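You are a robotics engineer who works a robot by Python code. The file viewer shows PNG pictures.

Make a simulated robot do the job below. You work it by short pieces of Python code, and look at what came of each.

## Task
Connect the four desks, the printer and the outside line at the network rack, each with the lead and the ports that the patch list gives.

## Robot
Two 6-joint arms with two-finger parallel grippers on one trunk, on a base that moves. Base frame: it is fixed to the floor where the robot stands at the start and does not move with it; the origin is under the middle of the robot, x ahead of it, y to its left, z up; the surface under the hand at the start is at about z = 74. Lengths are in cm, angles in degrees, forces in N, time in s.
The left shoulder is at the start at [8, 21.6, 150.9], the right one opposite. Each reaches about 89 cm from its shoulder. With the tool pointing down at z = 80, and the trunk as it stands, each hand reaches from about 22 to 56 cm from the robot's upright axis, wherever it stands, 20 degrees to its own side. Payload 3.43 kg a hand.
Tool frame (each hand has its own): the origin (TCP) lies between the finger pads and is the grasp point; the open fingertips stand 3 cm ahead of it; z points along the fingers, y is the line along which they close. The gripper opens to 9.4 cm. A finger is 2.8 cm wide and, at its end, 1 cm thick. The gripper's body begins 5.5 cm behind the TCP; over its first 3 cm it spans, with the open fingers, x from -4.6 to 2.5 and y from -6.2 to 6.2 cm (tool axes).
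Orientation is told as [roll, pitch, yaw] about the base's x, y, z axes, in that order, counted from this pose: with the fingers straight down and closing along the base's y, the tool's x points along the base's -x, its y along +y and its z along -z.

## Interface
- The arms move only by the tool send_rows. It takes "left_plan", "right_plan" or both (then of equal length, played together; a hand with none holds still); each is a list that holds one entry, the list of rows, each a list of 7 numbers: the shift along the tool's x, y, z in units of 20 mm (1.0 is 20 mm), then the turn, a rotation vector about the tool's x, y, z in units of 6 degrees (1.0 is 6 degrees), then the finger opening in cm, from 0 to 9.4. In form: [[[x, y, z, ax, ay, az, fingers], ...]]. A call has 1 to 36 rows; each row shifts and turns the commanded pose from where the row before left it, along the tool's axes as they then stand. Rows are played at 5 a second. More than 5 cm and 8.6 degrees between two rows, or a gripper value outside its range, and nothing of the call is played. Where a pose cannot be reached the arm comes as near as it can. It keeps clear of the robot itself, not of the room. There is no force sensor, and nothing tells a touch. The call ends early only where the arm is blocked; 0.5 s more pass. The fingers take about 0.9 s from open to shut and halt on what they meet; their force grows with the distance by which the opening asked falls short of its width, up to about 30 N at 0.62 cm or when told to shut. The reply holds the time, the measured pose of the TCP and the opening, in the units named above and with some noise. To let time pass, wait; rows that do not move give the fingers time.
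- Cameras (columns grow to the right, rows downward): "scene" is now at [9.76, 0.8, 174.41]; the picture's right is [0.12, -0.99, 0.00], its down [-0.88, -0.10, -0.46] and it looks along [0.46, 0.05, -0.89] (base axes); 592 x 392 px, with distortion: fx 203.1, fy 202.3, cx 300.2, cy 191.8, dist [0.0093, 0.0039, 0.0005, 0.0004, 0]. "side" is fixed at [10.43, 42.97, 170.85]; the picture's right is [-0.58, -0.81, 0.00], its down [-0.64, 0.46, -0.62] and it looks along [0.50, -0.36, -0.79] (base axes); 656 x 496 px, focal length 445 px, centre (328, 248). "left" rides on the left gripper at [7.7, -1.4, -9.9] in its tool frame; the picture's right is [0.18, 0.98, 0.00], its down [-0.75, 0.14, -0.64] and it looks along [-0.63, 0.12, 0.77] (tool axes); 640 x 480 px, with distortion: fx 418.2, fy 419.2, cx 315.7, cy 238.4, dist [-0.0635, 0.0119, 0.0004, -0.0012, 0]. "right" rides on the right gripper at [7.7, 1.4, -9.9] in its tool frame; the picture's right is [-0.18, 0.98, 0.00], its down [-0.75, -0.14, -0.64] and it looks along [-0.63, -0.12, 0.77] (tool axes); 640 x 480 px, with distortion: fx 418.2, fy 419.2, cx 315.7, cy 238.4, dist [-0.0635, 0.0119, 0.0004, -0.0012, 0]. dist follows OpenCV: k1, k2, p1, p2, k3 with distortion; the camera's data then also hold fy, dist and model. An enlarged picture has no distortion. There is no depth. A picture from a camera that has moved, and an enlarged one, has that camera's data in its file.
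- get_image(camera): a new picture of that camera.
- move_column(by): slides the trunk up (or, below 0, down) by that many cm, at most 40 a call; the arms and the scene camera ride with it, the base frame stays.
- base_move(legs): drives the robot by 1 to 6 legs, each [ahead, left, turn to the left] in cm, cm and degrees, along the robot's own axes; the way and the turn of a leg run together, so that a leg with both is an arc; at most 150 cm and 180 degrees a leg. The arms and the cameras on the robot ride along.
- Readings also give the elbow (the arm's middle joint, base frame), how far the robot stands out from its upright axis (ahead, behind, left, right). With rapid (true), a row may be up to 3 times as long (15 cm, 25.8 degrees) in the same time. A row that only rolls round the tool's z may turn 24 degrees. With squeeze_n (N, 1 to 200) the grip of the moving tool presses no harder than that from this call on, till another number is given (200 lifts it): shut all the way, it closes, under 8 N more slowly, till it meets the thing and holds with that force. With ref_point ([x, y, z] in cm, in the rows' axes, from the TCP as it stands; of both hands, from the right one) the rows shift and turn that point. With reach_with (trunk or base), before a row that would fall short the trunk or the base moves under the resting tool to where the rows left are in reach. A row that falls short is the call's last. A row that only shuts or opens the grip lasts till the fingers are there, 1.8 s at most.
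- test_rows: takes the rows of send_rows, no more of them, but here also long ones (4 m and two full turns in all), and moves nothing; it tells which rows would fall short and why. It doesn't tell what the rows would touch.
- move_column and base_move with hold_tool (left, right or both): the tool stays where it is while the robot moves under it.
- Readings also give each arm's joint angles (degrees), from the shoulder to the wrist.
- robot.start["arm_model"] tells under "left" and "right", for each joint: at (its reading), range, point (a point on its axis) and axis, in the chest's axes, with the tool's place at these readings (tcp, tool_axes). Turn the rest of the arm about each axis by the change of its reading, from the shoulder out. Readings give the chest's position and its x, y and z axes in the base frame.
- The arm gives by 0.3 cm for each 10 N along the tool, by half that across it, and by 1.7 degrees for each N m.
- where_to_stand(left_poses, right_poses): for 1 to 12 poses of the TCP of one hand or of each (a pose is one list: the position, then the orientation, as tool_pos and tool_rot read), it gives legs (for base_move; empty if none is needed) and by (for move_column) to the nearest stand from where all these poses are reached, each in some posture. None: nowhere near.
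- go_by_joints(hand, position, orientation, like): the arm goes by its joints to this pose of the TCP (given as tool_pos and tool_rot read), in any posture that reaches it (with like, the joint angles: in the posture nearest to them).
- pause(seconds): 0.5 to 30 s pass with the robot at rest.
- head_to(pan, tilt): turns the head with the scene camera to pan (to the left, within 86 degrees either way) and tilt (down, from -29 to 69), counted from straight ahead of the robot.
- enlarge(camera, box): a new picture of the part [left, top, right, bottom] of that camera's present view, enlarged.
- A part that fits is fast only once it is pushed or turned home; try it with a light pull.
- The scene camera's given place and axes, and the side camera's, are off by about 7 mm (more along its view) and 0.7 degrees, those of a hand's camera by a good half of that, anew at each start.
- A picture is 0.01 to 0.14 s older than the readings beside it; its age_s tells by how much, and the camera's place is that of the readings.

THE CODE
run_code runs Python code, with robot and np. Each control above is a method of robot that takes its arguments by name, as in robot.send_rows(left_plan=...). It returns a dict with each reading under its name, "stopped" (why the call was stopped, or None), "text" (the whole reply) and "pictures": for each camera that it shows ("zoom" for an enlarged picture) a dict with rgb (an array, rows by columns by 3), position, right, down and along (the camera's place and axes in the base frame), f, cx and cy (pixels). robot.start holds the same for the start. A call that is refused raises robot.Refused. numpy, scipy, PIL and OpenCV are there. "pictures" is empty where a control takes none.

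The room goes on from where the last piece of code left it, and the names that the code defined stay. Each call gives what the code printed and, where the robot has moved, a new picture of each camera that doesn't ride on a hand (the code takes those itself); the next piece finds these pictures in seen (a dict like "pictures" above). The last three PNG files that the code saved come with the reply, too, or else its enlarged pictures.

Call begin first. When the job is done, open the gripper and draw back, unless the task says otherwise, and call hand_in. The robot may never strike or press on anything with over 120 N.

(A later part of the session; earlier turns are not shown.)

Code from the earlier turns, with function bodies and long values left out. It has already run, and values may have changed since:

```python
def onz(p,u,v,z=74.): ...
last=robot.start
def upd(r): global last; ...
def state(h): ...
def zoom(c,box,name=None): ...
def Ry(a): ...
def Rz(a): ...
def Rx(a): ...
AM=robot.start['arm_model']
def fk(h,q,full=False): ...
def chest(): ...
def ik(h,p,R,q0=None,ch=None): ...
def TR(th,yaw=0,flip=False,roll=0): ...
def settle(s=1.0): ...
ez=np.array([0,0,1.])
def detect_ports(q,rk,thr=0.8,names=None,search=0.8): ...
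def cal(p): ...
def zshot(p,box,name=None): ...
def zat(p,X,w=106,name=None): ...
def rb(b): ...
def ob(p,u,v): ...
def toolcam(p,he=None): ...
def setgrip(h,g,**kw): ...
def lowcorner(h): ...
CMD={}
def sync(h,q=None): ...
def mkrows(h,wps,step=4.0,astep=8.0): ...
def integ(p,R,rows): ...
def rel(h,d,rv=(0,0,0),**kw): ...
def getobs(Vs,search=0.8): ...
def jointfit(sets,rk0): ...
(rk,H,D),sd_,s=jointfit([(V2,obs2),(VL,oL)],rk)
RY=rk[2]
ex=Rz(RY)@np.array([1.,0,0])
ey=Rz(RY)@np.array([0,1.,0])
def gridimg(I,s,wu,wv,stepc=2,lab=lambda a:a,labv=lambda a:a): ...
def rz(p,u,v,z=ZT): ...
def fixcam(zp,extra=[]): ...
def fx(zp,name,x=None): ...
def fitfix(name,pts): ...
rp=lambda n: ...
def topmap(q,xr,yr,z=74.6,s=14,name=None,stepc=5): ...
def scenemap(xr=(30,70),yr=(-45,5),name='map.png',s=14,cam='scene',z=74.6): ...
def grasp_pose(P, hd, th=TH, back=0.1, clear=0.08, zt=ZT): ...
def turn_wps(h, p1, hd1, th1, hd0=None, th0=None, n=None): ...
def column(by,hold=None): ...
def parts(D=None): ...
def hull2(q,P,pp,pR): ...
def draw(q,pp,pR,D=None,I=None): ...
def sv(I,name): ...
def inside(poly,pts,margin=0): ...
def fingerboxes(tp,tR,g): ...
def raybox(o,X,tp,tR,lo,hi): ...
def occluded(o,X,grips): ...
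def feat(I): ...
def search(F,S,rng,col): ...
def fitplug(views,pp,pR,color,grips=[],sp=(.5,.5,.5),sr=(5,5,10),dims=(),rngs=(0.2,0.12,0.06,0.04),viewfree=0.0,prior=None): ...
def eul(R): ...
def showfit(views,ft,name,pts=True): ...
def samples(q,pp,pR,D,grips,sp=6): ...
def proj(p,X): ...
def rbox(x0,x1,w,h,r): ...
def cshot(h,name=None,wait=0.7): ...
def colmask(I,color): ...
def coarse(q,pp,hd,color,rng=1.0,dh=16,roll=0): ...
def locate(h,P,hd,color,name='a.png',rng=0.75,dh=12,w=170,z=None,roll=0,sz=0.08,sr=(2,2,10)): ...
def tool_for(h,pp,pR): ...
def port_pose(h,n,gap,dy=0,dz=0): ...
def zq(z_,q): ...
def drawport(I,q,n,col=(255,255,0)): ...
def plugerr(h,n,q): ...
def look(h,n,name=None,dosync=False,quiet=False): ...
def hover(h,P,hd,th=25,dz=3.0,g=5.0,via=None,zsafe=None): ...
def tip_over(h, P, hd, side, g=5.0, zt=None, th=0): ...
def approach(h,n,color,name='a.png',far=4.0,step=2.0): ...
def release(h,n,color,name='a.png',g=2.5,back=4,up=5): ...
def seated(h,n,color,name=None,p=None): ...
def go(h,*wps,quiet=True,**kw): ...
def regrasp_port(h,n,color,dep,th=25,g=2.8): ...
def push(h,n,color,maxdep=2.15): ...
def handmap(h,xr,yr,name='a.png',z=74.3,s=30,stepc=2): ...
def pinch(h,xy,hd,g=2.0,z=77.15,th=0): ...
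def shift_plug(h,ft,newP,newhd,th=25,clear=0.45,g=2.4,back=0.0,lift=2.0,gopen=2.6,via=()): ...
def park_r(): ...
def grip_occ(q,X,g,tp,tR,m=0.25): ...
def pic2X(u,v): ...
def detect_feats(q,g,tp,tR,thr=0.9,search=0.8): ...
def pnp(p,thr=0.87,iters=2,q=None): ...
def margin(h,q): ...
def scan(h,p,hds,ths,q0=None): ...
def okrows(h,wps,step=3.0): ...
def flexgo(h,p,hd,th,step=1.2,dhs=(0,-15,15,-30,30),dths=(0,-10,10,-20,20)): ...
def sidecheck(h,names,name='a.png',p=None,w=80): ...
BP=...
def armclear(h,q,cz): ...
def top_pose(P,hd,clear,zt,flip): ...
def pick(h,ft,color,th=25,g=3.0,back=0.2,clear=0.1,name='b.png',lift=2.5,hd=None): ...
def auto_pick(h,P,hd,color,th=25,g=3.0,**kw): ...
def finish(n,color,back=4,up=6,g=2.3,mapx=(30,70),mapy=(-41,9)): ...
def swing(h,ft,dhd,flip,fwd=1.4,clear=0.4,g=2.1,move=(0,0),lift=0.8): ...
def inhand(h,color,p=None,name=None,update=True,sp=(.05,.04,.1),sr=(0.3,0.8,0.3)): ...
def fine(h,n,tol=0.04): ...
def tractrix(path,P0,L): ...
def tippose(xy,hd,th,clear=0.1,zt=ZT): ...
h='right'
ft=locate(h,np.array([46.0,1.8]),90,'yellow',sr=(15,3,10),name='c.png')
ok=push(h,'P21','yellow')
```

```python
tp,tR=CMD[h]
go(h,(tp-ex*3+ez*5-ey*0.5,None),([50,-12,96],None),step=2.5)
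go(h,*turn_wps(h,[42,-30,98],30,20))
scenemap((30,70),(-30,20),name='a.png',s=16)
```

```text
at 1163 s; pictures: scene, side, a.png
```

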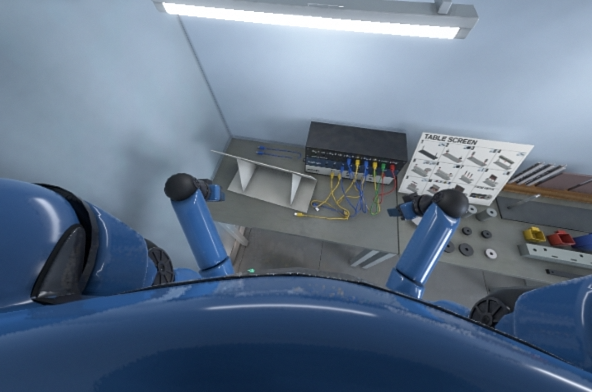

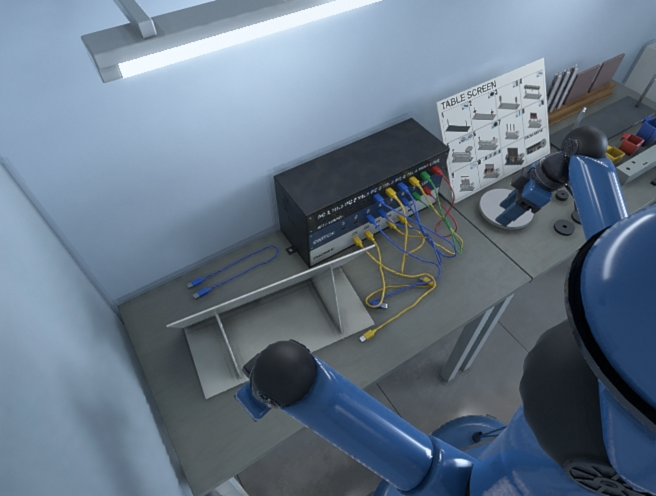

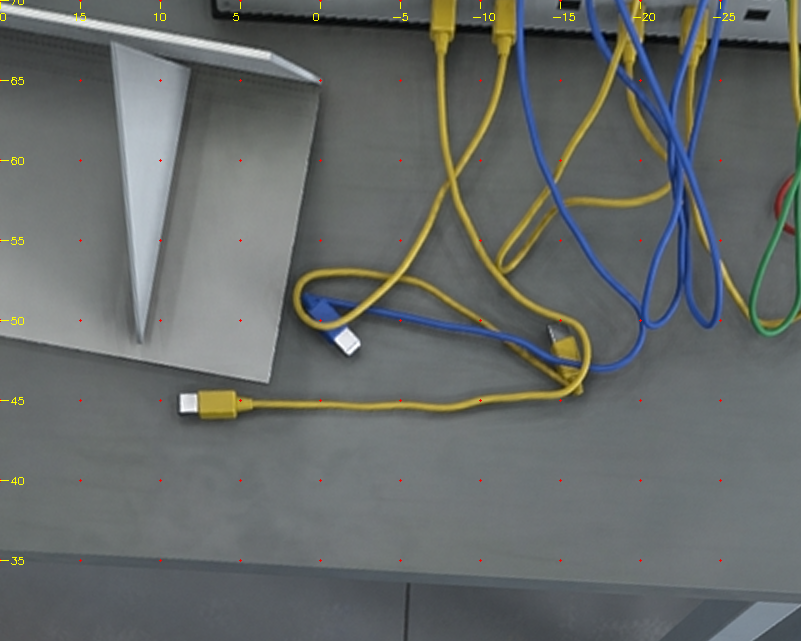

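```python
P=np.array([44.7,7.6])
go(h,*turn_wps(h,[43,-8,90],80,25))
hover(h,P,89,25,zsafe=84)
ft=locate(h,P,89,'yellow',sr=(15,3,10),name='c.png')
if ft['inl']>0.9:
    shift_plug(h,ft,np.array([42.0,5.5]),80,g=2.0,clear=0.45,gopen=2.2,lift=1.0)
    ft=locate(h,np.array([42.0,5.5]),80,'yellow',sr=(15,3,10),name='c.png'); cshot(h,'a.png')
```

```text
plug [44.62  7.51 74.58] [-0.61  1.13 90.83] [100] 1.0
w 1.28
plug [41.41  6.4  74.65] [-0.38  1.15 96.91] [93] 1.0
at 1177 s; pictures: scene, side, c.png, a.png
```

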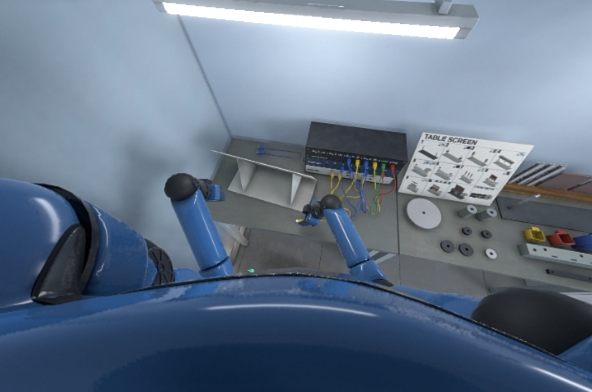

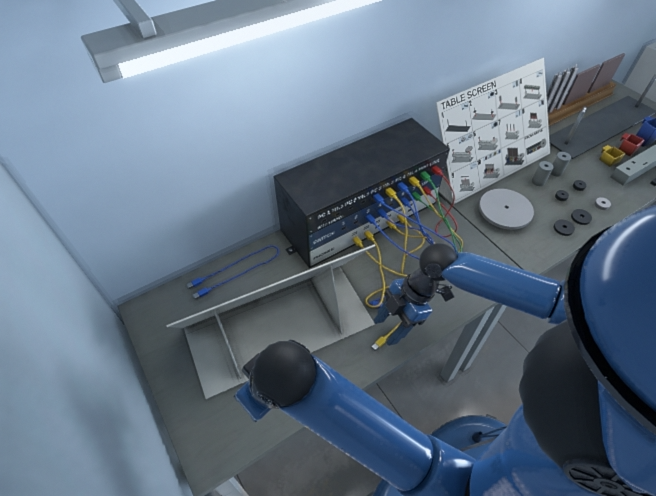

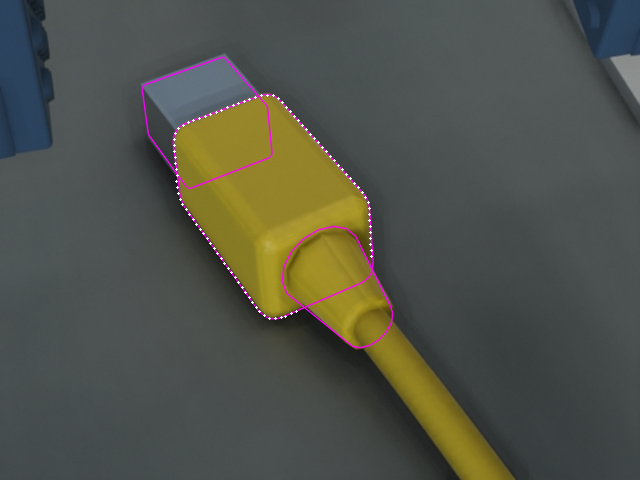

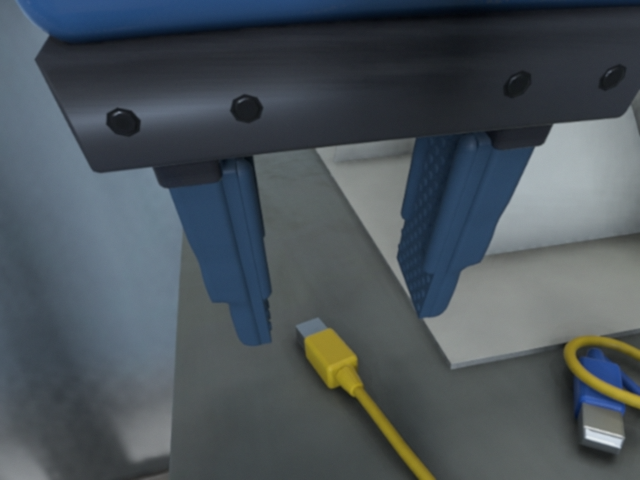

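```python
ft,ok=auto_pick(h,ft['p'][:2],97,'yellow') if False else (ft,True)
pick(h,ft,'yellow',th=25,g=3.0)
for gap in (12,8,4,1.3,-1.2):
    p,R=port_pose(h,'TEL2',gap); q,e=ik(h,p,R); print(gap,p,np.round(q),round(e,2),armclear(h,q,last['chest position'][2]))
go(h,([41,1,86],None),step=2)
go(h,*turn_wps(h,[48,-12,94],RY,25),step=2.5)
zoom('side',[330,190,490,330],'a.png')
```

```text
pre-grasp [-1.29 -0.08  3.88] [-0.09  0.21  0.83] ahead of corner 0.27 below 0.85 [130] 0.99
width 1.31 1.31
inhand [-1.32  0.02  3.86] [0.03 0.17 0.05] moved [ 0.01 -0.01  0.03] free pitch 0.1 [24] 0.88
12 [52.16 -8.49 93.43] [-21.   5.   0. 103. -10. -85.  23.] 0.0 {'el': array([ 14.26, -19.16, 105.62]), 'upper': np.float64(43.1), 'fore': np.float64(17.4), 'wrist': np.float64(11.2), 'grip': np.float64(4.6)}
8 [56.15 -8.71 93.43] [-19.  11.   0.  96.  -9. -83.  21.] 0.0 {'el': array([ 17.68, -18.28, 106.46]), 'upper': np.float64(39.8), 'fore': np.float64(16.2), 'wrist': np.float64(11.0), 'grip': np.float64(4.4)}
4 [60.15 -8.94 93.43] [-17.  16.   0.  88.  -9. -81.  20.] 0.0 {'el': array([ 21.17, -17.57, 107.7 ]), 'upper': np.float64(36.8), 'fore': np.float64(15.9), 'wrist': np.float64(12.1), 'grip': np.float64(5.2)}
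1.3 [62.84 -9.1  93.43] [-16.  21.   0.  82.  -8. -79.  19.] 0.0 {'el': array([ 23.57, -17.17, 108.79]), 'upper': np.float64(34.9), 'fore': np.float64(16.3), 'wrist': np.float64(13.4), 'grip': np.float64(6.8)}
-1.2 [65.34 -9.24 93.43] [-15.  25.   0.  76.  -8. -76.  18.] 0.0 {'el': array([ 25.84, -16.85, 110.03]), 'upper': np.float64(33.3), 'fore': np.float64(16.7), 'wrist': np.float64(14.8), 'grip': np.float64(7.2)}
at 1187 s; pictures: scene, side, b.png, a.png
```

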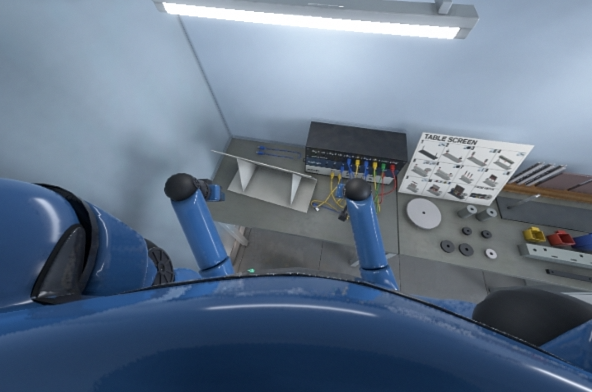

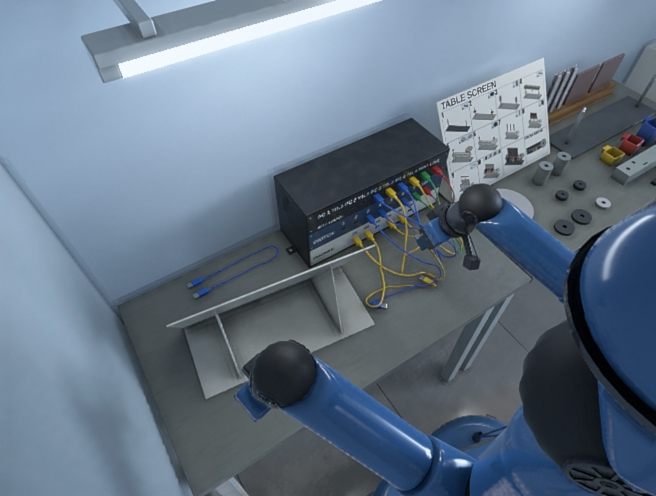

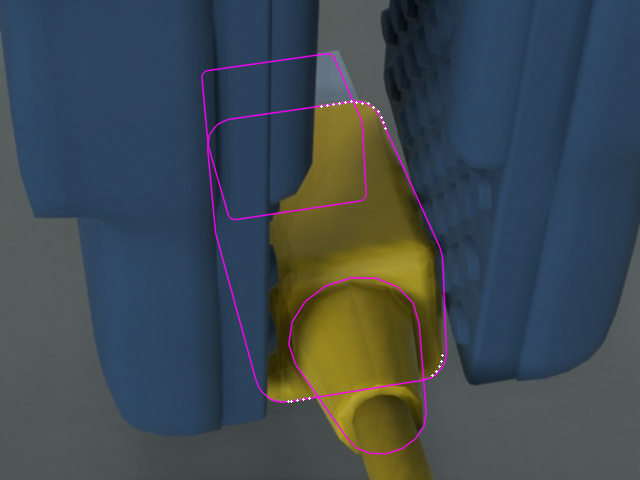

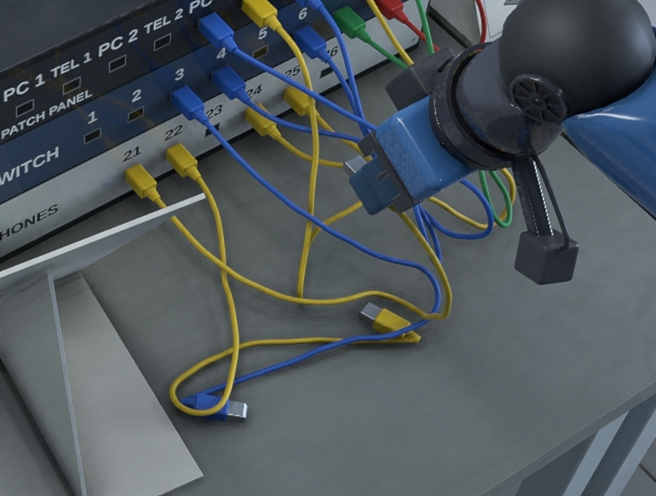

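```python
approach(h,'TEL2','yellow',name='b.png'); e=fine(h,'TEL2')
if max(abs(e[0][1]),abs(e[0][2]))<0.08: finish('TEL2','yellow',mapy=(-30,20))
```

```text
inhand [-1.32  0.03  3.83] [-0.04 -0.65  0.07] moved [-0.01 -0.    0.03] free pitch -1.4 [24] 0.96
tip [-1.36  0.12  0.17] [-0.25 -0.74 -0.1 ] true-cmd [-0.04  0.13  0.13] n (6, 22) 0.06
tip [-0.58  0.01 -0.05] [ 0.16 -0.14 -0.09] true-cmd [ 0.01  0.01 -0.06] n (6, 21) 0.07
tip [-0.31  0.07 -0.01] [ 0.16 -0.14 -0.09] true-cmd [-0.01  0.07 -0.02] n (6, 21) 0.08
fine [-0.28 -0.02 -0.04]
tip [ 0.43 -0.01  0.01] [0.22 0.18 0.04] true-cmd [-0.11 -0.02  0.03] n (6, 23) 0.07
 cmd 1.2 tip [ 0.69 -0.01  0.01]
 cmd 1.5 tip [ 1.12 -0.01  0.02]
 cmd 1.75 tip [ 1.13 -0.01  0.01]
 pull test tip [ 1.13 -0.01  0.02] deflection 0.23
inhand [-1.31  0.03  3.78] [-0.05 -1.67  0.21] moved [-0.03  0.    0.04] free pitch -1.7 [27] 0.96
pushed True
seated TEL2 [ 0.02 -0.01  0.04] [ 3.06 -2.23  0.34] [99]
at 1213 s; pictures: scene, side, b.png, a.png, map.png
```

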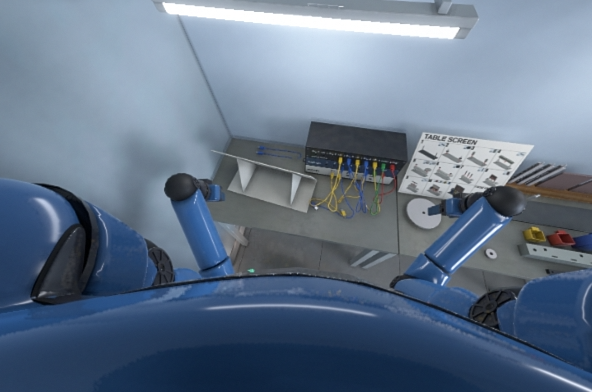

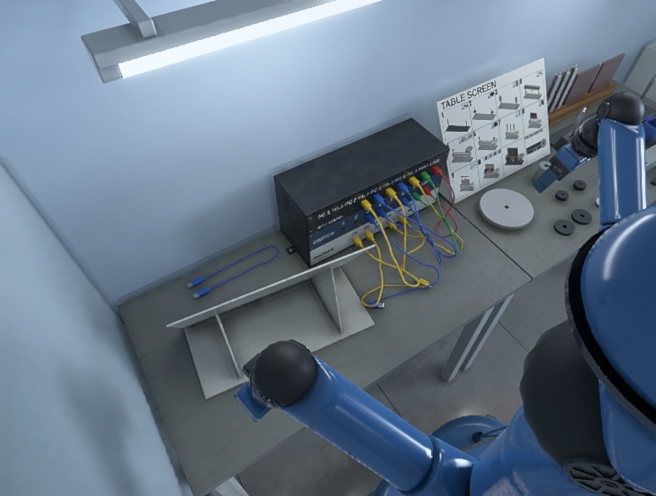

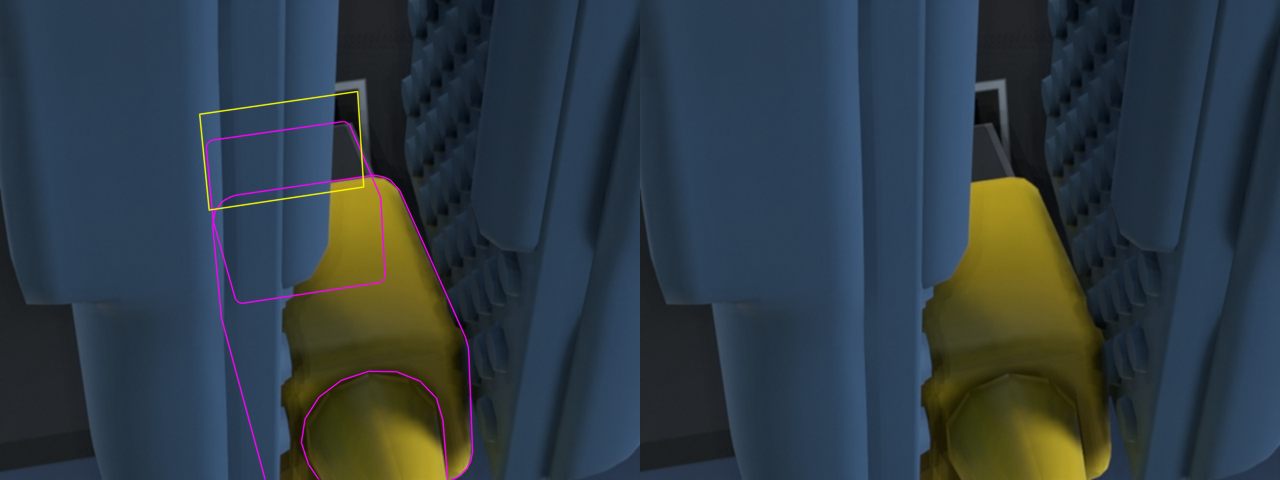

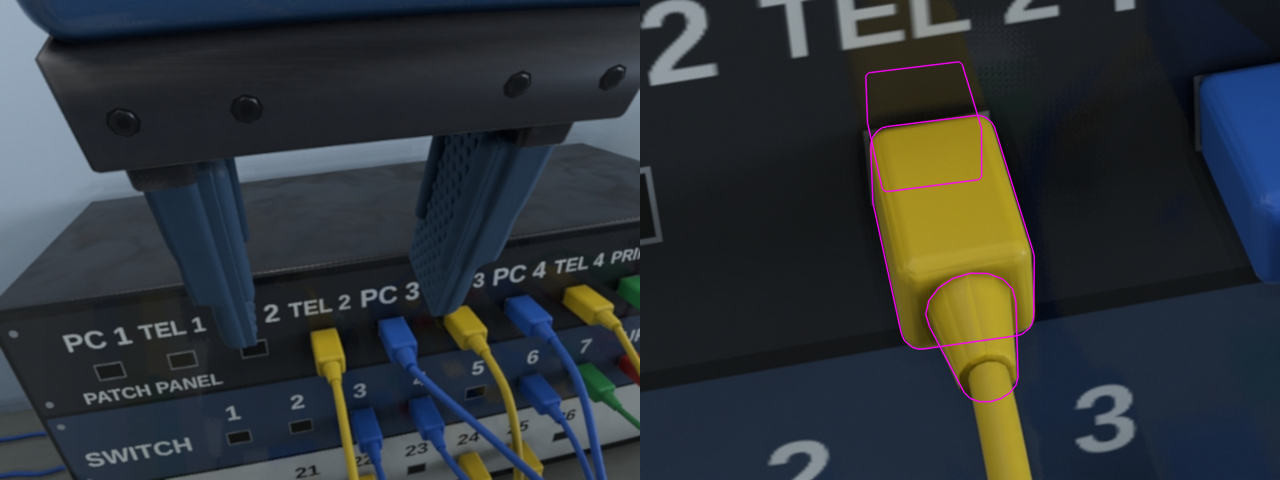

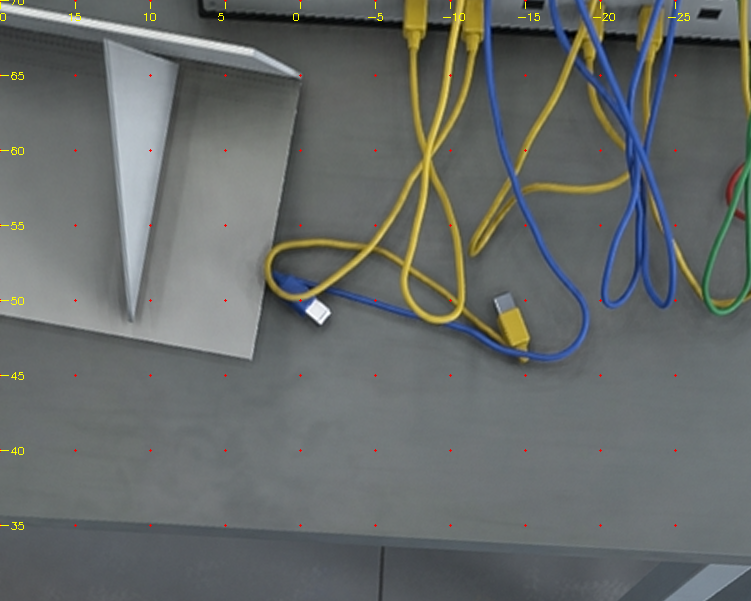

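```python
print({k:v for k,v in last.items() if 'stand' in k or 'base' in k or 'out' in k})
print(np.array(AM['left']['range']))
c,C=chest()
def clr(P,R,D,cz,q0=None,dy=0):
    q,e=ik('left',np.array(P,float),R,q0,ch=(np.array([D,dy,cz]),np.eye(3)))
    Pt,Rt,pts=fk('left',q,True); c=np.array([D,dy,cz]); sh,el,wr=pts[1]+c,pts[3]+c,pts[5]+c
    def d(a,b):
        S=a+np.linspace(0,1,30)[:,None]*(b-a); return round(np.linalg.norm(S[:,None]-BP[None],axis=2).min(),1)
    return np.round(q),round(e,2),np.round(el),np.round(wr),d(sh,el),d(el,wr),d(wr,Pt+c)
for D in (10,14,18,22):
    for cz in (136,141,146):
        for lean in (0,12):
            print(D,cz,lean,*clr([78,16,77.2],Ry(-lean)@TR(0,-90),D,cz,q0=[0,30,0,50,0,-70,-90]))
scenemap((62,92),(0,45),name='a.png',s=20)
```

```text
{"right joints allow a turn about the tool's z of": [200.0, -130.0], 'stands out': [44.9, 33.2, 40.8, 49.3]}
[[-107.  107.]
 [ -66.  124.]
 [   0.    0.]
 [   2.  147.]
 [-164.  164.]
 [-115.  115.]
 [-172.  172.]]
10 136 0 [ -5.  51.   0.  12.   0. -59. -85.] 2.33 [ 48.  19. 116.] [75. 16. 99.] 16.8 10.4 9.5
10 136 12 [ -6.  45.   0.  22.  -1. -55. -84.] 0.0 [ 46.  19. 113.] [74. 16. 97.] 14.9 7.3 10.5
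10 141 0 [ -5.  47.   0.  12.   0. -52. -85.] 4.61 [ 47.  19. 119.] [ 72.  17. 100.] 20.1 10.9 8.8
10 141 12 [ -6.  45.   0.  12.  -2. -43. -83.] 2.3 [ 46.  19. 118.] [71. 16. 98.] 19.5 9.4 9.6
10 146 0 [ -5.  43.   0.  12.   0. -45. -85.] 7.21 [ 45.  19. 122.] [ 70.  17. 101.] 23.5 11.2 8.2
10 146 12 [ -6.  42.   0.  12.  -2. -36. -83.] 5.16 [ 45.  19. 121.] [ 68.  17. 100.] 23.0 9.5 8.9
14 136 0 [ -6.  45.   0.  23.   0. -68. -84.] 0.0 [ 50.  19. 113.] [78. 16. 98.] 13.4 9.5 10.5
14 136 12 [ -6.  30.   0.  49.  -1. -68. -83.] 0.0 [ 43.  19. 107.] [74. 16. 97.] 12.2 3.1 10.5
14 141 0 [ -6.  46.   0.  12.   0. -55. -84.] 2.08 [ 50.  19. 118.] [75. 16. 99.] 18.6 12.3 9.7
14 141 12 [ -6.  38.   0.  25.  -2. -51. -83.] 0.0 [ 47.  19. 115.] [74. 16. 97.] 16.1 8.7 10.5
14 146 0 [ -6.  42.   0.  12.   0. -47. -84.] 4.71 [ 49.  19. 122.] [ 72.  17. 100.] 22.0 12.6 9.1
14 146 12 [ -6.  40.   0.  12.  -2. -37. -83.] 2.57 [ 48.  19. 121.] [71. 16. 99.] 21.3 10.8 9.7
18 136 0 [ -6.  31.   0.  50.   0. -80. -84.] 0.0 [ 48.  19. 107.] [78. 16. 98.] 9.1 4.5 10.5
18 136 12 [ -7.  22.   0.  63.  -1. -73. -83.] 0.0 [ 43.  20. 104.] [74. 16. 97.] 11.7 1.3 10.5
18 141 0 [ -6.  38.   0.  26.   0. -64. -84.] 0.0 [ 51.  19. 115.] [78. 16. 98.] 14.9 11.0 10.5
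18 141 12 [ -7.  25.   0.  49.  -2. -62. -83.] 0.0 [ 45.  19. 110.] [74. 16. 97.] 13.3 5.2 10.5
18 146 0 [ -6.  41.   0.  12.   0. -49. -84.] 2.29 [ 52.  19. 121.] [75. 16. 99.] 20.8 14.0 9.8
18 146 12 [ -7.  39.   0.  12.  -2. -39. -82.] 0.08 [ 51.  19. 120.] [74. 16. 97.] 20.0 12.3 10.5
22 136 0 [ -7.  22.   0.  64.   0. -86. -83.] 0.0 [ 47.  20. 104.] [78. 16. 98.] 7.9 2.3 10.5
22 136 12 [ -7.  14.   0.  74.  -2. -77. -83.] 0.0 [ 42.  20. 102.] [74. 16. 97.] 11.6 0.7 10.5
22 141 0 [ -7.  25.   0.  49.   0. -74. -83.] 0.0 [ 49.  19. 110.] [78. 16. 98.] 11.0 6.9 10.5
22 141 12 [ -7.  16.   0.  62.  -2. -66. -82.] 0.0 [ 44.  20. 107.] [74. 16. 97.] 12.4 3.6 10.5
22 146 0 [ -7.  37.   0.  16.   0. -54. -83.] 0.0 [ 55.  19. 119.] [78. 16. 98.] 19.3 14.8 10.5
22 146 12 [ -7.  21.   0.  44.  -2. -54. -82.] 0.0 [ 47.  19. 114.] [74. 16. 97.] 15.3 7.8 10.5
at 1213 s; pictures: a.png
```

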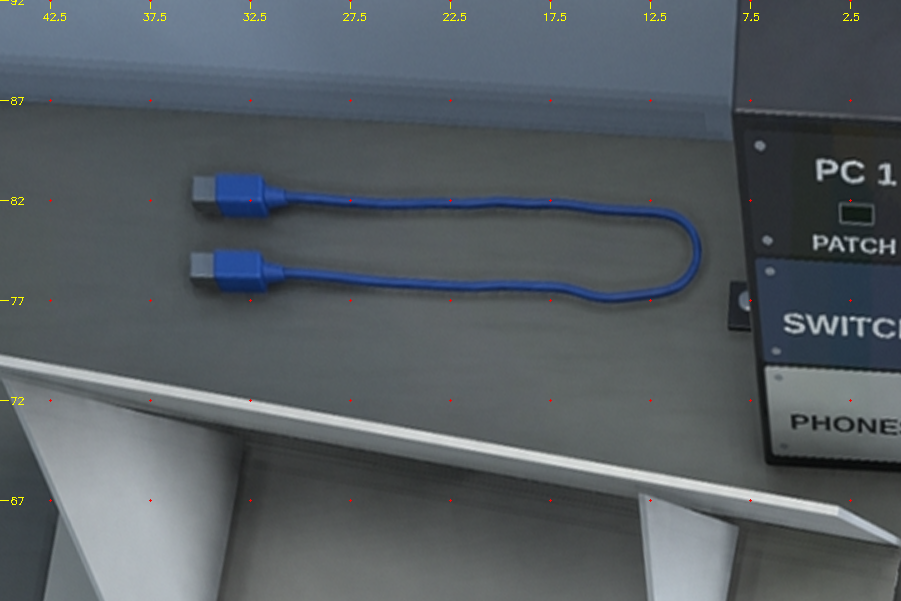

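```python
r=robot.pause(seconds=0.5); print(r['text'])
zoom('side',[330,300,656,496],'a.png')
zoom('scene',[190,200,420,300],'b.png')
```

```text
time_s: 1213.1
left_tool_pos: [37.79, 36.03, 100.05]
left_tool_rot: [0.3, -20.1, 9.7]
left_grip_width: 3.05
left_joint angles: [29.8, -9.2, 0.0, 132.4, 6.8, -104.1, -17.3]
left_elbow: [6.39, 20.36, 104.89]
right_tool_pos: [42.05, -43.9, 100.03]
right_tool_rot: [0.3, -15.0, -0.1]
right_grip_width: 5.98
right_joint angles: [38.0, 6.4, 0.0, 116.4, 10.0, -110.7, -33.4]
right_elbow: [14.02, -26.2, 105.55]
trunk travel left (down, up): [-74.5, 9.5]
robot x, y, heading: [-0.1, 0.03, -0.0]
stands out: [44.9, 33.2, 40.7, 49.3]
chest position: [-0.09, -0.04, 141.34]
chest axes: [[1.0, 0.0, -0.0002], [0.0, 1.0, 0.0002], [0.0002, -0.0002, 1.0]]
head pan, tilt: [6.8, 62.4]
at 1213 s; pictures: scene, side, a.png, b.png
```

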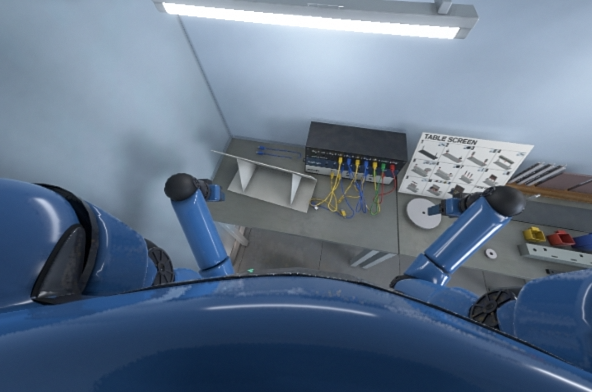

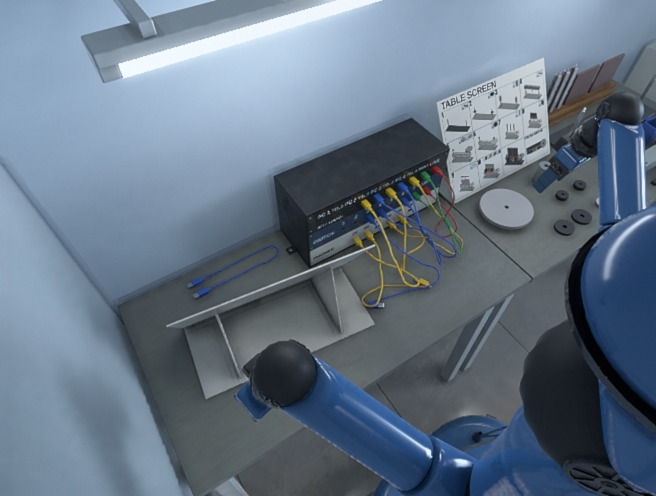

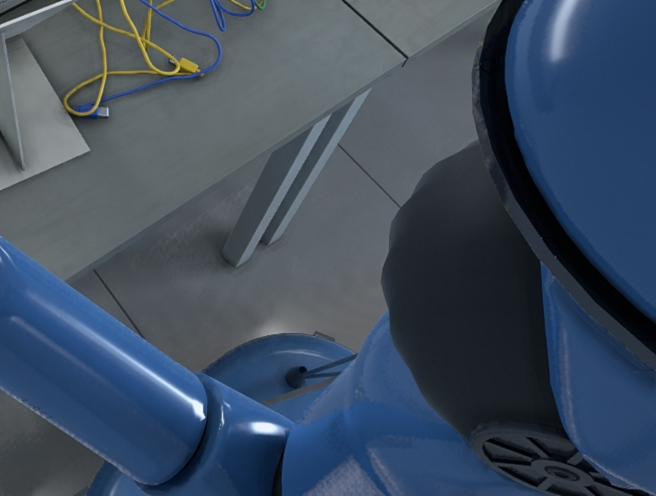

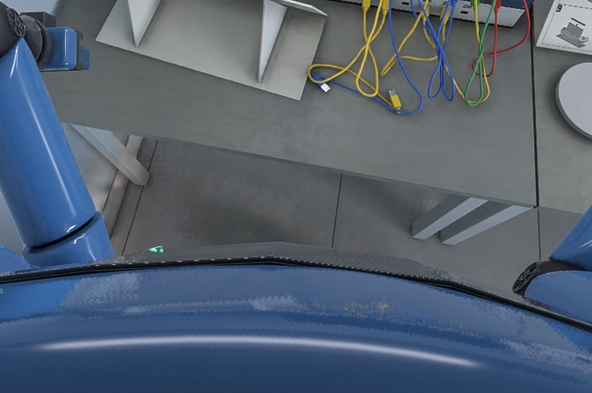

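```python
go('left',([36,30,104],TR(10,0)))
go('right',([30,-42,103],TR(5,0)),g=3)
q=fx(robot.get_image(camera='side')['pictures']['side'],'side')
def onz(q,uv,z):
    d=np.array(q['along'])+np.array(q['right'])*(uv[0]-q['cx'])/q['f']+np.array(q['down'])*(uv[1]-q['cy'])/q['f']
    p=np.array(q['position']); return p+d*(z-p[2])/d[2]
for nm,uv,z in [('leg',(446,381),0),('leg',(440,376),0),('leg',(453,376),0),('leg2',(462,371),0),('lobe',(475,415),18),('lobe',(475,415),10),('lobe',(445,421),18),('lobe',(500,420),18),('lobe',(430,435),18)]:
    print(nm,np.round(onz(q,uv,z),1))
s=fx(robot.get_image(camera='scene')['pictures']['scene'],'scene')
for nm,uv,z in [('Lleg',(190+147*230/592,200+186*100/257),0)]:
    print(nm,np.round(onz(s,uv,z),1))
zoom('side',[150,330,600,496],'a.png')
go('left',([30,26,104],TR(-5,0)),g=9); cshot('left','b.png')
go('right',([27,-30,103],TR(-5,0)),g=9); cshot('right','c.png')
```

```text
Traceback (most recent call last):
  File "code142", line 1, in <module>
    go('left',([36,30,104],TR(10,0)))
    ~~^^^^^^^^^^^^^^^^^^^^^^^^^^^^^^^
  File "code43", line 52, in go
    return _go(h,*wps,quiet=quiet,**kw)
  File "code21", line 24, in go
    if 'every row is in reach' not in t: raise Short(t)
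                                         ^^^^^^^^^^^^^^
Short: left hand would fall short: row 2 (row 2: joint 5 at its end (1 is at the shoulder); short by 3.3 cm and 6.0 degrees; the last pose is in reach with the trunk moved by 5.0 cm; with reach_with the robot looks for a place from which the rows are in reach)
at 1213 s; pictures: scene, side
```

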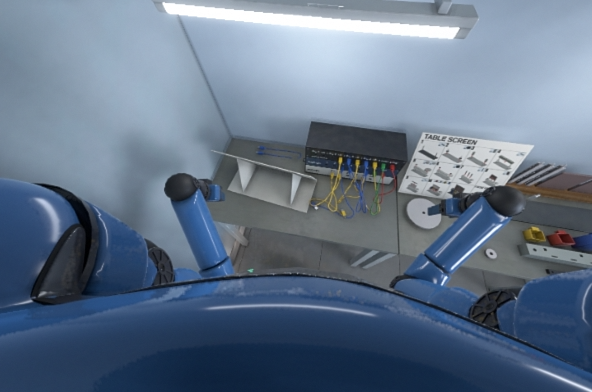

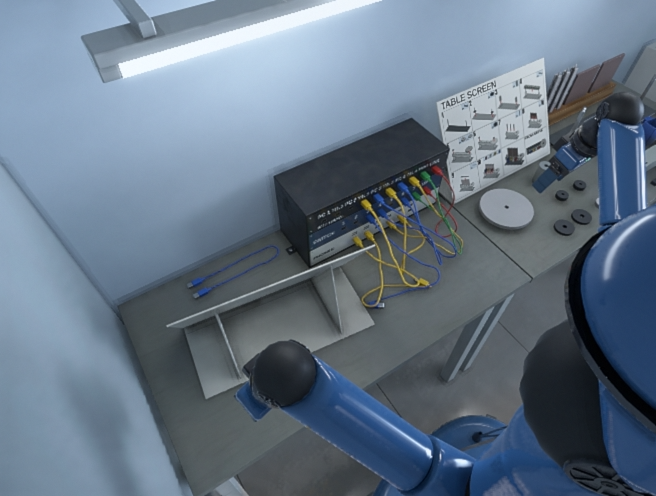

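```python
go('left',([27,30,92],TR(5,0)),g=9); pl=cshot('left','b.png')
go('right',([27,-30,92],TR(5,0)),g=9); pr=cshot('right','c.png')
q=fx(robot.get_image(camera='side')['pictures']['side'],'side')
def onz(q,uv,z):
    d=np.array(q['along'])+np.array(q['right'])*(uv[0]-q['cx'])/q['f']+np.array(q['down'])*(uv[1]-q['cy'])/q['f']
    p=np.array(q['position']); return p+d*(z-p[2])/d[2]
for nm,uv,z in [('leg',(446,381),0),('leg',(440,376),0),('leg',(453,376),0),('leg2',(462,371),0),('lobe',(475,415),18),('lobe',(475,415),10),('lobe',(445,421),18),('lobe',(500,420),18),('lobe',(430,435),18)]:
    print(nm,np.round(onz(q,uv,z),1))
s=fx(robot.get_image(camera='scene')['pictures']['scene'],'scene')
for nm,uv,z in [('Lleg',(190+147*230/592,200+186*100/257),0)]:
    print(nm,np.round(onz(s,uv,z),1))
```

```text
Traceback (most recent call last):
  File "code143", line 1, in <module>
    go('left',([27,30,92],TR(5,0)),g=9); pl=cshot('left','b.png')
    ~~^^^^^^^^^^^^^^^^^^^^^^^^^^^^^^^^^
  File "code43", line 52, in go
    return _go(h,*wps,quiet=quiet,**kw)
  File "code21", line 24, in go
    if 'every row is in reach' not in t: raise Short(t)
                                         ^^^^^^^^^^^^^^
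Short: left hand would fall short: row 3, 4 (row 3: the arm would meet the robot's body; short by 2.3 cm and 3.0 degrees; no clear posture reaches the last pose from here; it does with the base 7.1 cm ahead and 7.1 to the left; it does with the tool turned by [11.0, 11.0, 1.0] degrees about the base axes; with reach_with the robot looks for a place from which the rows are in reach)
at 1213 s; pictures: scene, side
```

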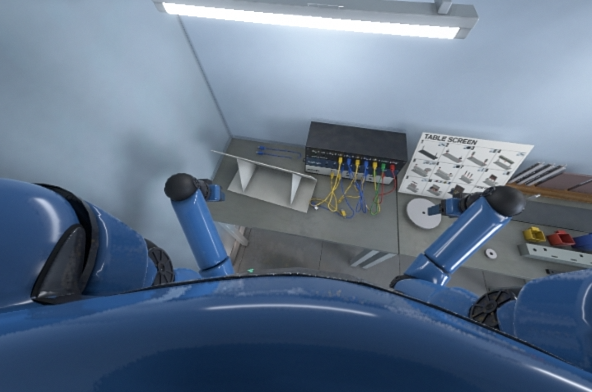

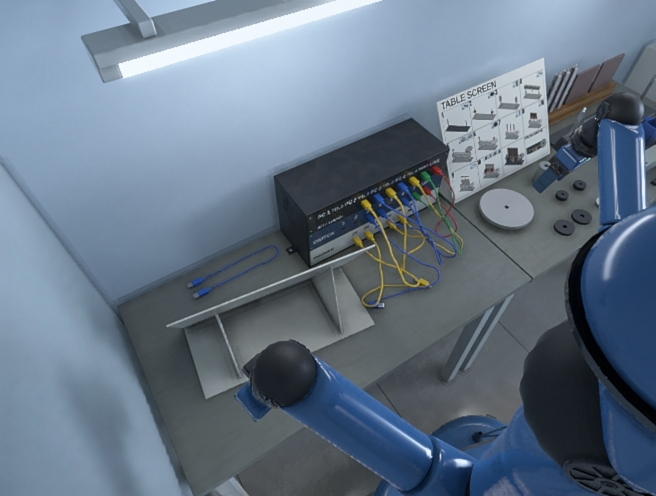

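```python
q=fx(robot.get_image(camera='side')['pictures']['side'],'side')
def onz(q,uv,z):
    d=np.array(q['along'])+np.array(q['right'])*(uv[0]-q['cx'])/q['f']+np.array(q['down'])*(uv[1]-q['cy'])/q['f']
    p=np.array(q['position']); return p+d*(z-p[2])/d[2]
for nm,uv,z in [('leg',(446,381),0),('leg',(440,376),0),('leg',(453,376),0),('leg2',(462,371),0),('lobe',(475,415),18),('lobe',(475,415),10),('lobe',(445,421),18),('lobe',(500,420),18),('lobe',(430,435),18)]:
    print(nm,np.round(onz(q,uv,z),1))
s=fx(robot.get_image(camera='scene')['pictures']['scene'],'scene')
for nm,uv,z in [('Lleg',(190+147*230/592,200+186*100/257),0)]:
    print(nm,np.round(onz(s,uv,z),1))
h='right'
go(h,*turn_wps(h,[30,-42,86],110,0),g=9.4); pr=cshot('right','c.png')
zoom('side',[150,330,600,496],'a.png')
```

```text
leg [ 37.9 -33.9   0. ]
leg [ 40.8 -33.5   0. ]
leg [ 37.8 -37.6   0. ]
leg2 [ 37.1 -42.    0. ]
lobe [ 21.  -25.3  18. ]
lobe [ 21.5 -28.8  10. ]
lobe [ 25.5 -15.7  18. ]
lobe [ 15.  -30.8  18. ]
lobe [25.1 -8.6 18. ]
Lleg [22.2 44.1  0. ]
at 1217 s; pictures: scene, side, c.png, a.png
```

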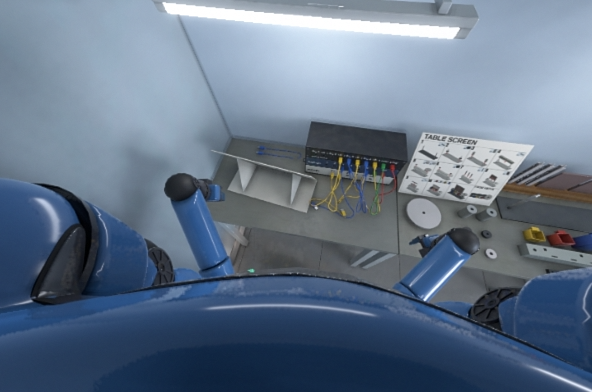

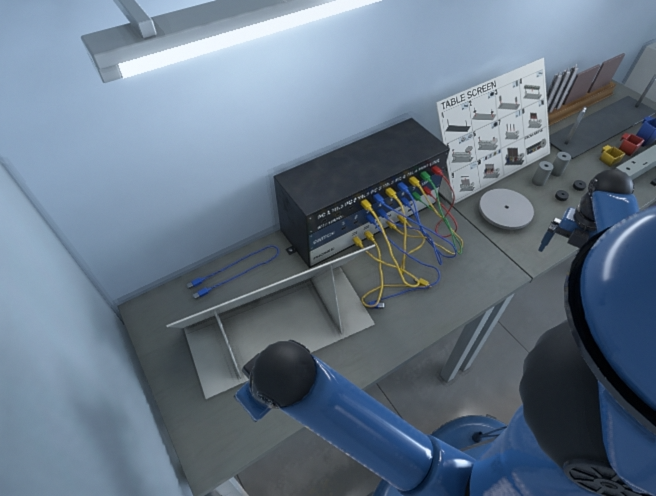

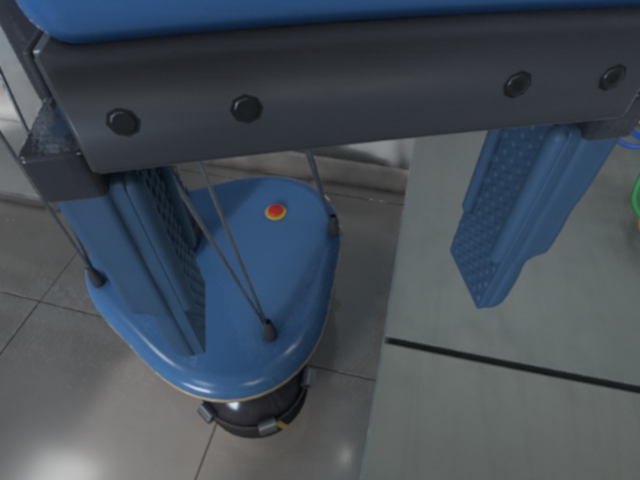

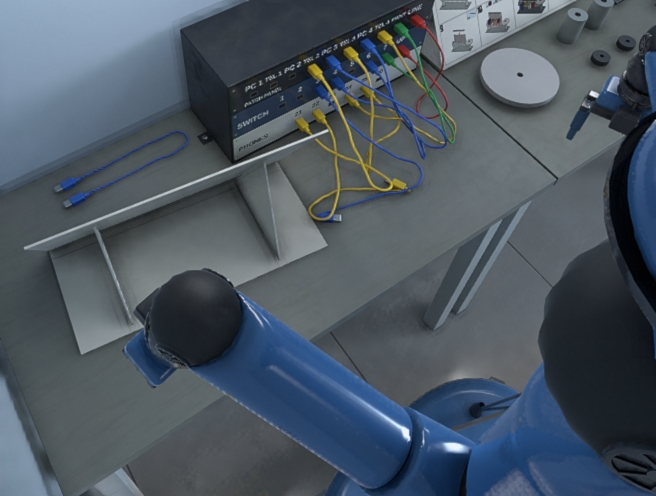

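```python
def RL(lean,hd=-90,side=0): return Rx(side)@Ry(-lean)@TR(0,hd)
q0=[0,30,0,50,0,-70,-90]
for P,lean in [([77.2,14.8,77.15],0),([77.2,14.8,82],0),([77.2,15,88],0),([77.2,16,95],0),([77.2,17,102],0),([77.2,18,108],10),([77.2,18,115],25),([70,14,116],40),([64.5,9,116],45),([64,-3,116],45),([76,22,110],25)]:
    r=clr(P,RL(lean),18,141.3,q0=q0,dy=4); print(P,lean,*r)
print()
for P,lean in [([58,18,110],25),([50,22,110],40),([46,-7,116],45),([43,15,113],45),([42,10,104],30),([41,0,92],15),([40,-10,78],0)]:
    r=clr(P,RL(lean),0,141.3,q0=q0); print(P,lean,*r)
```

```text
[77.2, 14.8, 77.15] 0 [-12.  40.   0.  22.   0. -62. -78.] 0.0 [ 52.  20. 116.] [77. 15. 98.] 15.9 11.5 10.0
[77.2, 14.8, 82] 0 [-12.  31.   0.  48.   0. -79. -78.] 0.0 [ 47.  21. 112.] [ 77.  15. 103.] 13.8 9.4 12.1
[77.2, 15, 88] 0 [-12.  28.   0.  64.   0. -92. -78.] 0.0 [ 46.  21. 111.] [ 77.  15. 109.] 13.7 10.3 15.0
[77.2, 16, 95] 0 [ -11.   28.    0.   76.    0. -104.  -79.] 0.0 [ 46.  22. 111.] [ 77.  16. 116.] 13.7 12.0 18.2
[77.2, 17, 102] 0 [  -9.   31.    0.   85.    0. -115.  -81.] 0.26 [ 47.  22. 112.] [ 77.  17. 122.] 13.7 13.4 21.4
[77.2, 18, 108] 10 [  -9.   28.    0.   99.   -2. -115.  -82.] 1.13 [ 46.  22. 111.] [ 73.  18. 127.] 13.7 13.6 24.2
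[77.2, 18, 115] 25 [ -10.   28.    0.  113.   -5. -115.  -83.] 0.45 [ 46.  22. 111.] [ 68.  18. 133.] 13.7 13.7 27.5
[70, 14, 116] 40 [ -21.   14.    0.  133.  -14. -108.  -78.] 0.0 [ 38.  21. 107.] [ 57.  14. 132.] 17.7 17.0 23.0
[64.5, 9, 116] 45 [ -35.    8.    0.  139.  -25. -106.  -71.] 0.0 [ 33.  21. 106.] [ 50.   9. 130.] 21.5 20.0 19.9
[64, -3, 116] 45 [ -50.   17.    0.  124.  -35. -106.  -60.] 0.0 [ 35.  14. 108.] [ 50.  -3. 130.] 19.4 18.8 21.0
[76, 22, 110] 25 [  -5.   21.    0.  114.   -2. -110.  -86.] 0.0 [ 42.  24. 109.] [ 67.  22. 129.] 14.9 14.3 23.5

[58, 18, 110] 25 [  -5.   21.    0.  114.   -2. -110.  -86.] 0.0 [ 24.  20. 109.] [ 49.  18. 129.] 30.6 24.9 10.7
[50, 22, 110] 40 [  1.   1.   0. 136.   1. -97. -91.] 0.0 [ 12.  22. 105.] [ 37.  22. 126.] 41.7 30.6 10.7
[46, -7, 116] 45 [ -50.   17.    0.  124.  -35. -106.  -60.] 0.0 [ 17.  10. 108.] [ 32.  -7. 130.] 35.7 32.9 19.1
[43, 15, 113] 45 [-18.  -6.   0. 147. -14. -98. -79.] 1.09 [  8.  22. 105.] [ 29.  14. 127.] 46.3 35.6 15.4
[42, 10, 104] 30 [ -26.   -7.    0.  135.  -13. -101.  -70.] 0.0 [  7.  22. 105.] [ 32.  10. 122.] 46.6 29.7 11.0
[41, 0, 92] 15 [-38.   0.   0. 109.  -9. -97. -54.] 0.0 [ 11.  19. 105.] [ 36.   0. 112.] 42.6 19.5 12.2
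[40, -10, 78] 0 [-45.  17.   0.  62.   0. -80. -45.] 0.0 [ 18.  11. 108.] [ 40. -10.  99.] 34.9 16.7 16.7
at 1217 s; pictures: none, as the robot has not moved
```

```python
h='left'
go(h,([41,33,104],RL(30,-10)),([44,28,109],RL(42,-50)),([50,22,110],RL(38,-90)),([57,18,110],RL(28)),g=3)
go('right',([30,-42,93],TR(5,100)),g=3)
r=upd(robot.base_move(legs=[[19,4,0]])); print(r['text'])
settle(0.7); sync('left'); sync('right')
```

```text
Traceback (most recent call last):
  File "code146", line 3, in <module>
    go('right',([30,-42,93],TR(5,100)),g=3)
    ~~^^^^^^^^^^^^^^^^^^^^^^^^^^^^^^^^^^^^^
  File "code43", line 52, in go
    return _go(h,*wps,quiet=quiet,**kw)
  File "code21", line 24, in go
    if 'every row is in reach' not in t: raise Short(t)
                                         ^^^^^^^^^^^^^^
Short: right hand would fall short: row 2 (row 2: joint 5 at its end (1 is at the shoulder); short by 0.4 cm and 1.0 degrees; the last pose is in reach with the trunk moved by 5.0 cm; with reach_with the robot looks for a place from which the rows are in reach)
at 1221 s; pictures: scene, side
```

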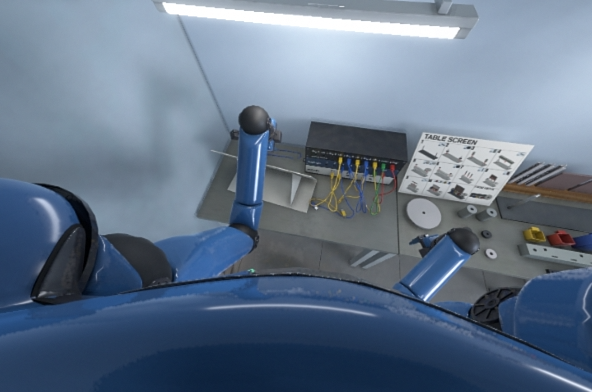

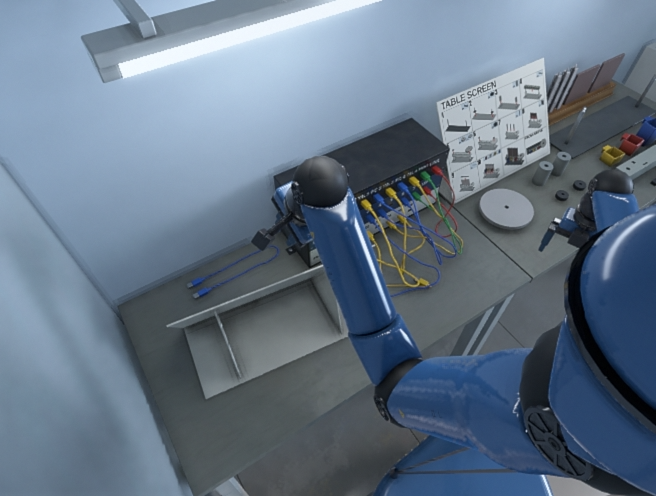

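```python
go('right',*turn_wps('right',[32,-44,94],-10,15),g=3)
s=fx(robot.get_image(camera='scene')['pictures']['scene'],'scene'); q=fx(robot.get_image(camera='side')['pictures']['side'],'side')
def rayd(q,uv):
    d=np.array(q['along'])+np.array(q['right'])*(uv[0]-q['cx'])/q['f']+np.array(q['down'])*(uv[1]-q['cy'])/q['f']; return np.array(q['position']),d/np.linalg.norm(d)
def tri2(a,b):
    A=sum(np.eye(3)-np.outer(d,d) for p,d in (a,b)); B=sum((np.eye(3)-np.outer(d,d))@p for p,d in (a,b)); X=np.linalg.solve(A,B)
    return X,[round(np.linalg.norm(np.cross(X-p,d)),2) for p,d in (a,b)]
print(tri2(rayd(s,(167,13)),rayd(q,(120,77))))
print(tri2(rayd(s,(160,12)),rayd(q,(103,82))))
zoom('scene',[140,0,220,50],'a.png'); zoom('side',[70,0,200,100],'b.png')
```

```text
(array([ 58.31,  35.25, 144.67]), [np.float64(0.15), np.float64(0.15)])
(array([ 58.62,  36.98, 144.61]), [np.float64(0.19), np.float64(0.19)])
at 1226 s; pictures: scene, side, a.png, b.png
```

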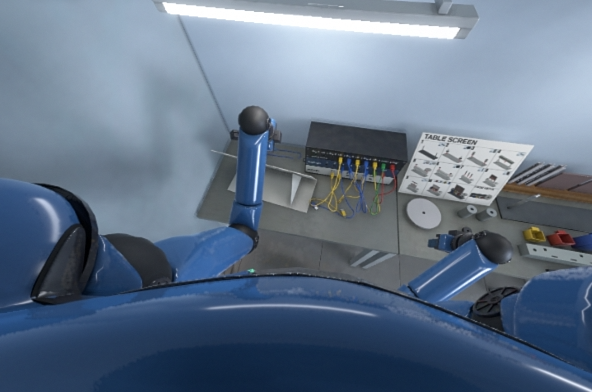

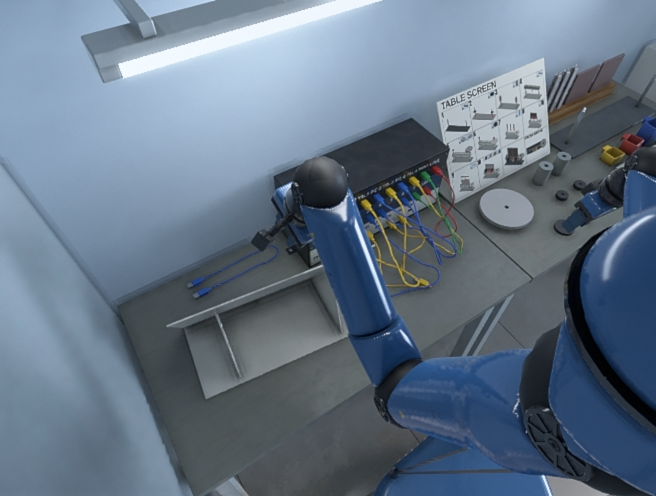

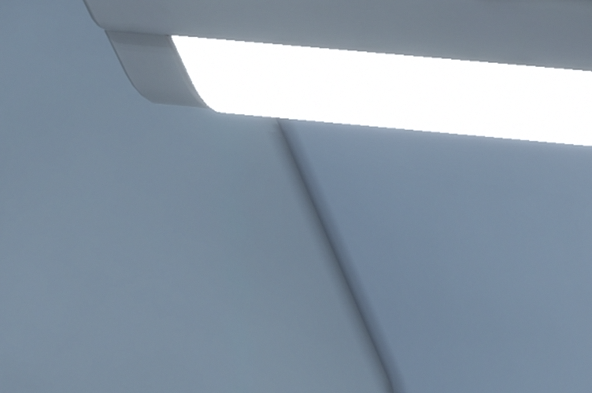

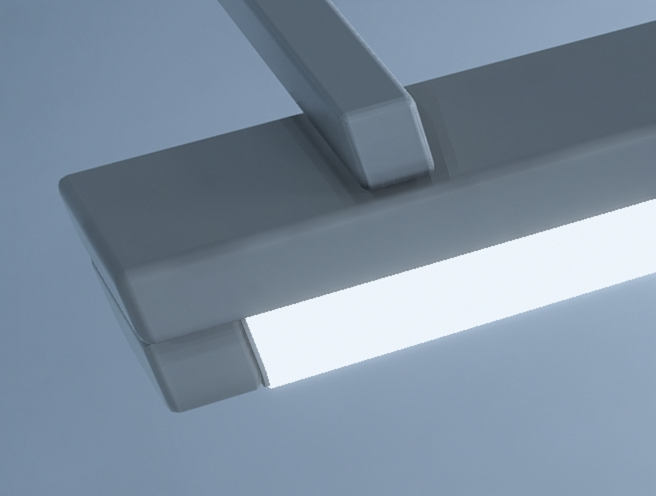

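```python
r=upd(robot.base_move(legs=[[19,4,0]])); print(r['text'])
settle(0.7); sync('left'); sync('right')
print(state('left'))
q=handmap('left',(68,88),(4,26),name='a.png',s=30); cshot('left','b.png')
```

```text
time_s: 1228.5
left_tool_pos: [75.9, 21.83, 109.95]
left_tool_rot: [28.0, 0.0, -90.1]
left_grip_width: 3.05
left_joint angles: [-5.5, 17.8, 0.0, 118.0, -2.6, -107.7, -86.2]
left_elbow: [41.5, 24.05, 108.04]
right_tool_pos: [51.16, -40.0, 93.7]
right_tool_rot: [0.1, -14.8, -9.7]
right_grip_width: 3.03
right_joint angles: [48.9, -9.1, 0.0, 121.6, 9.6, -100.8, -36.3]
right_elbow: [25.65, -16.14, 104.85]
trunk travel left (down, up): [-74.5, 9.5]
robot x, y, heading: [19.04, 4.27, 0.1]
stands out: [60.6, 36.8, 34.6, 48.9]
chest position: [19.03, 3.96, 141.46]
chest axes: [[1.0, 0.0019, -0.001], [-0.0019, 1.0, -0.0003], [0.001, 0.0003, 1.0]]
head pan, tilt: [6.8, 62.5]
left: [75.74, 21.85, 109.98] [28.1, 0.0, -90.1] g=3.05 j=[-5.5, 17.8, 0.0, 118.0, -2.6, -107.7, -86.2]
at 1231 s; pictures: scene, side, a.png, b.png
```

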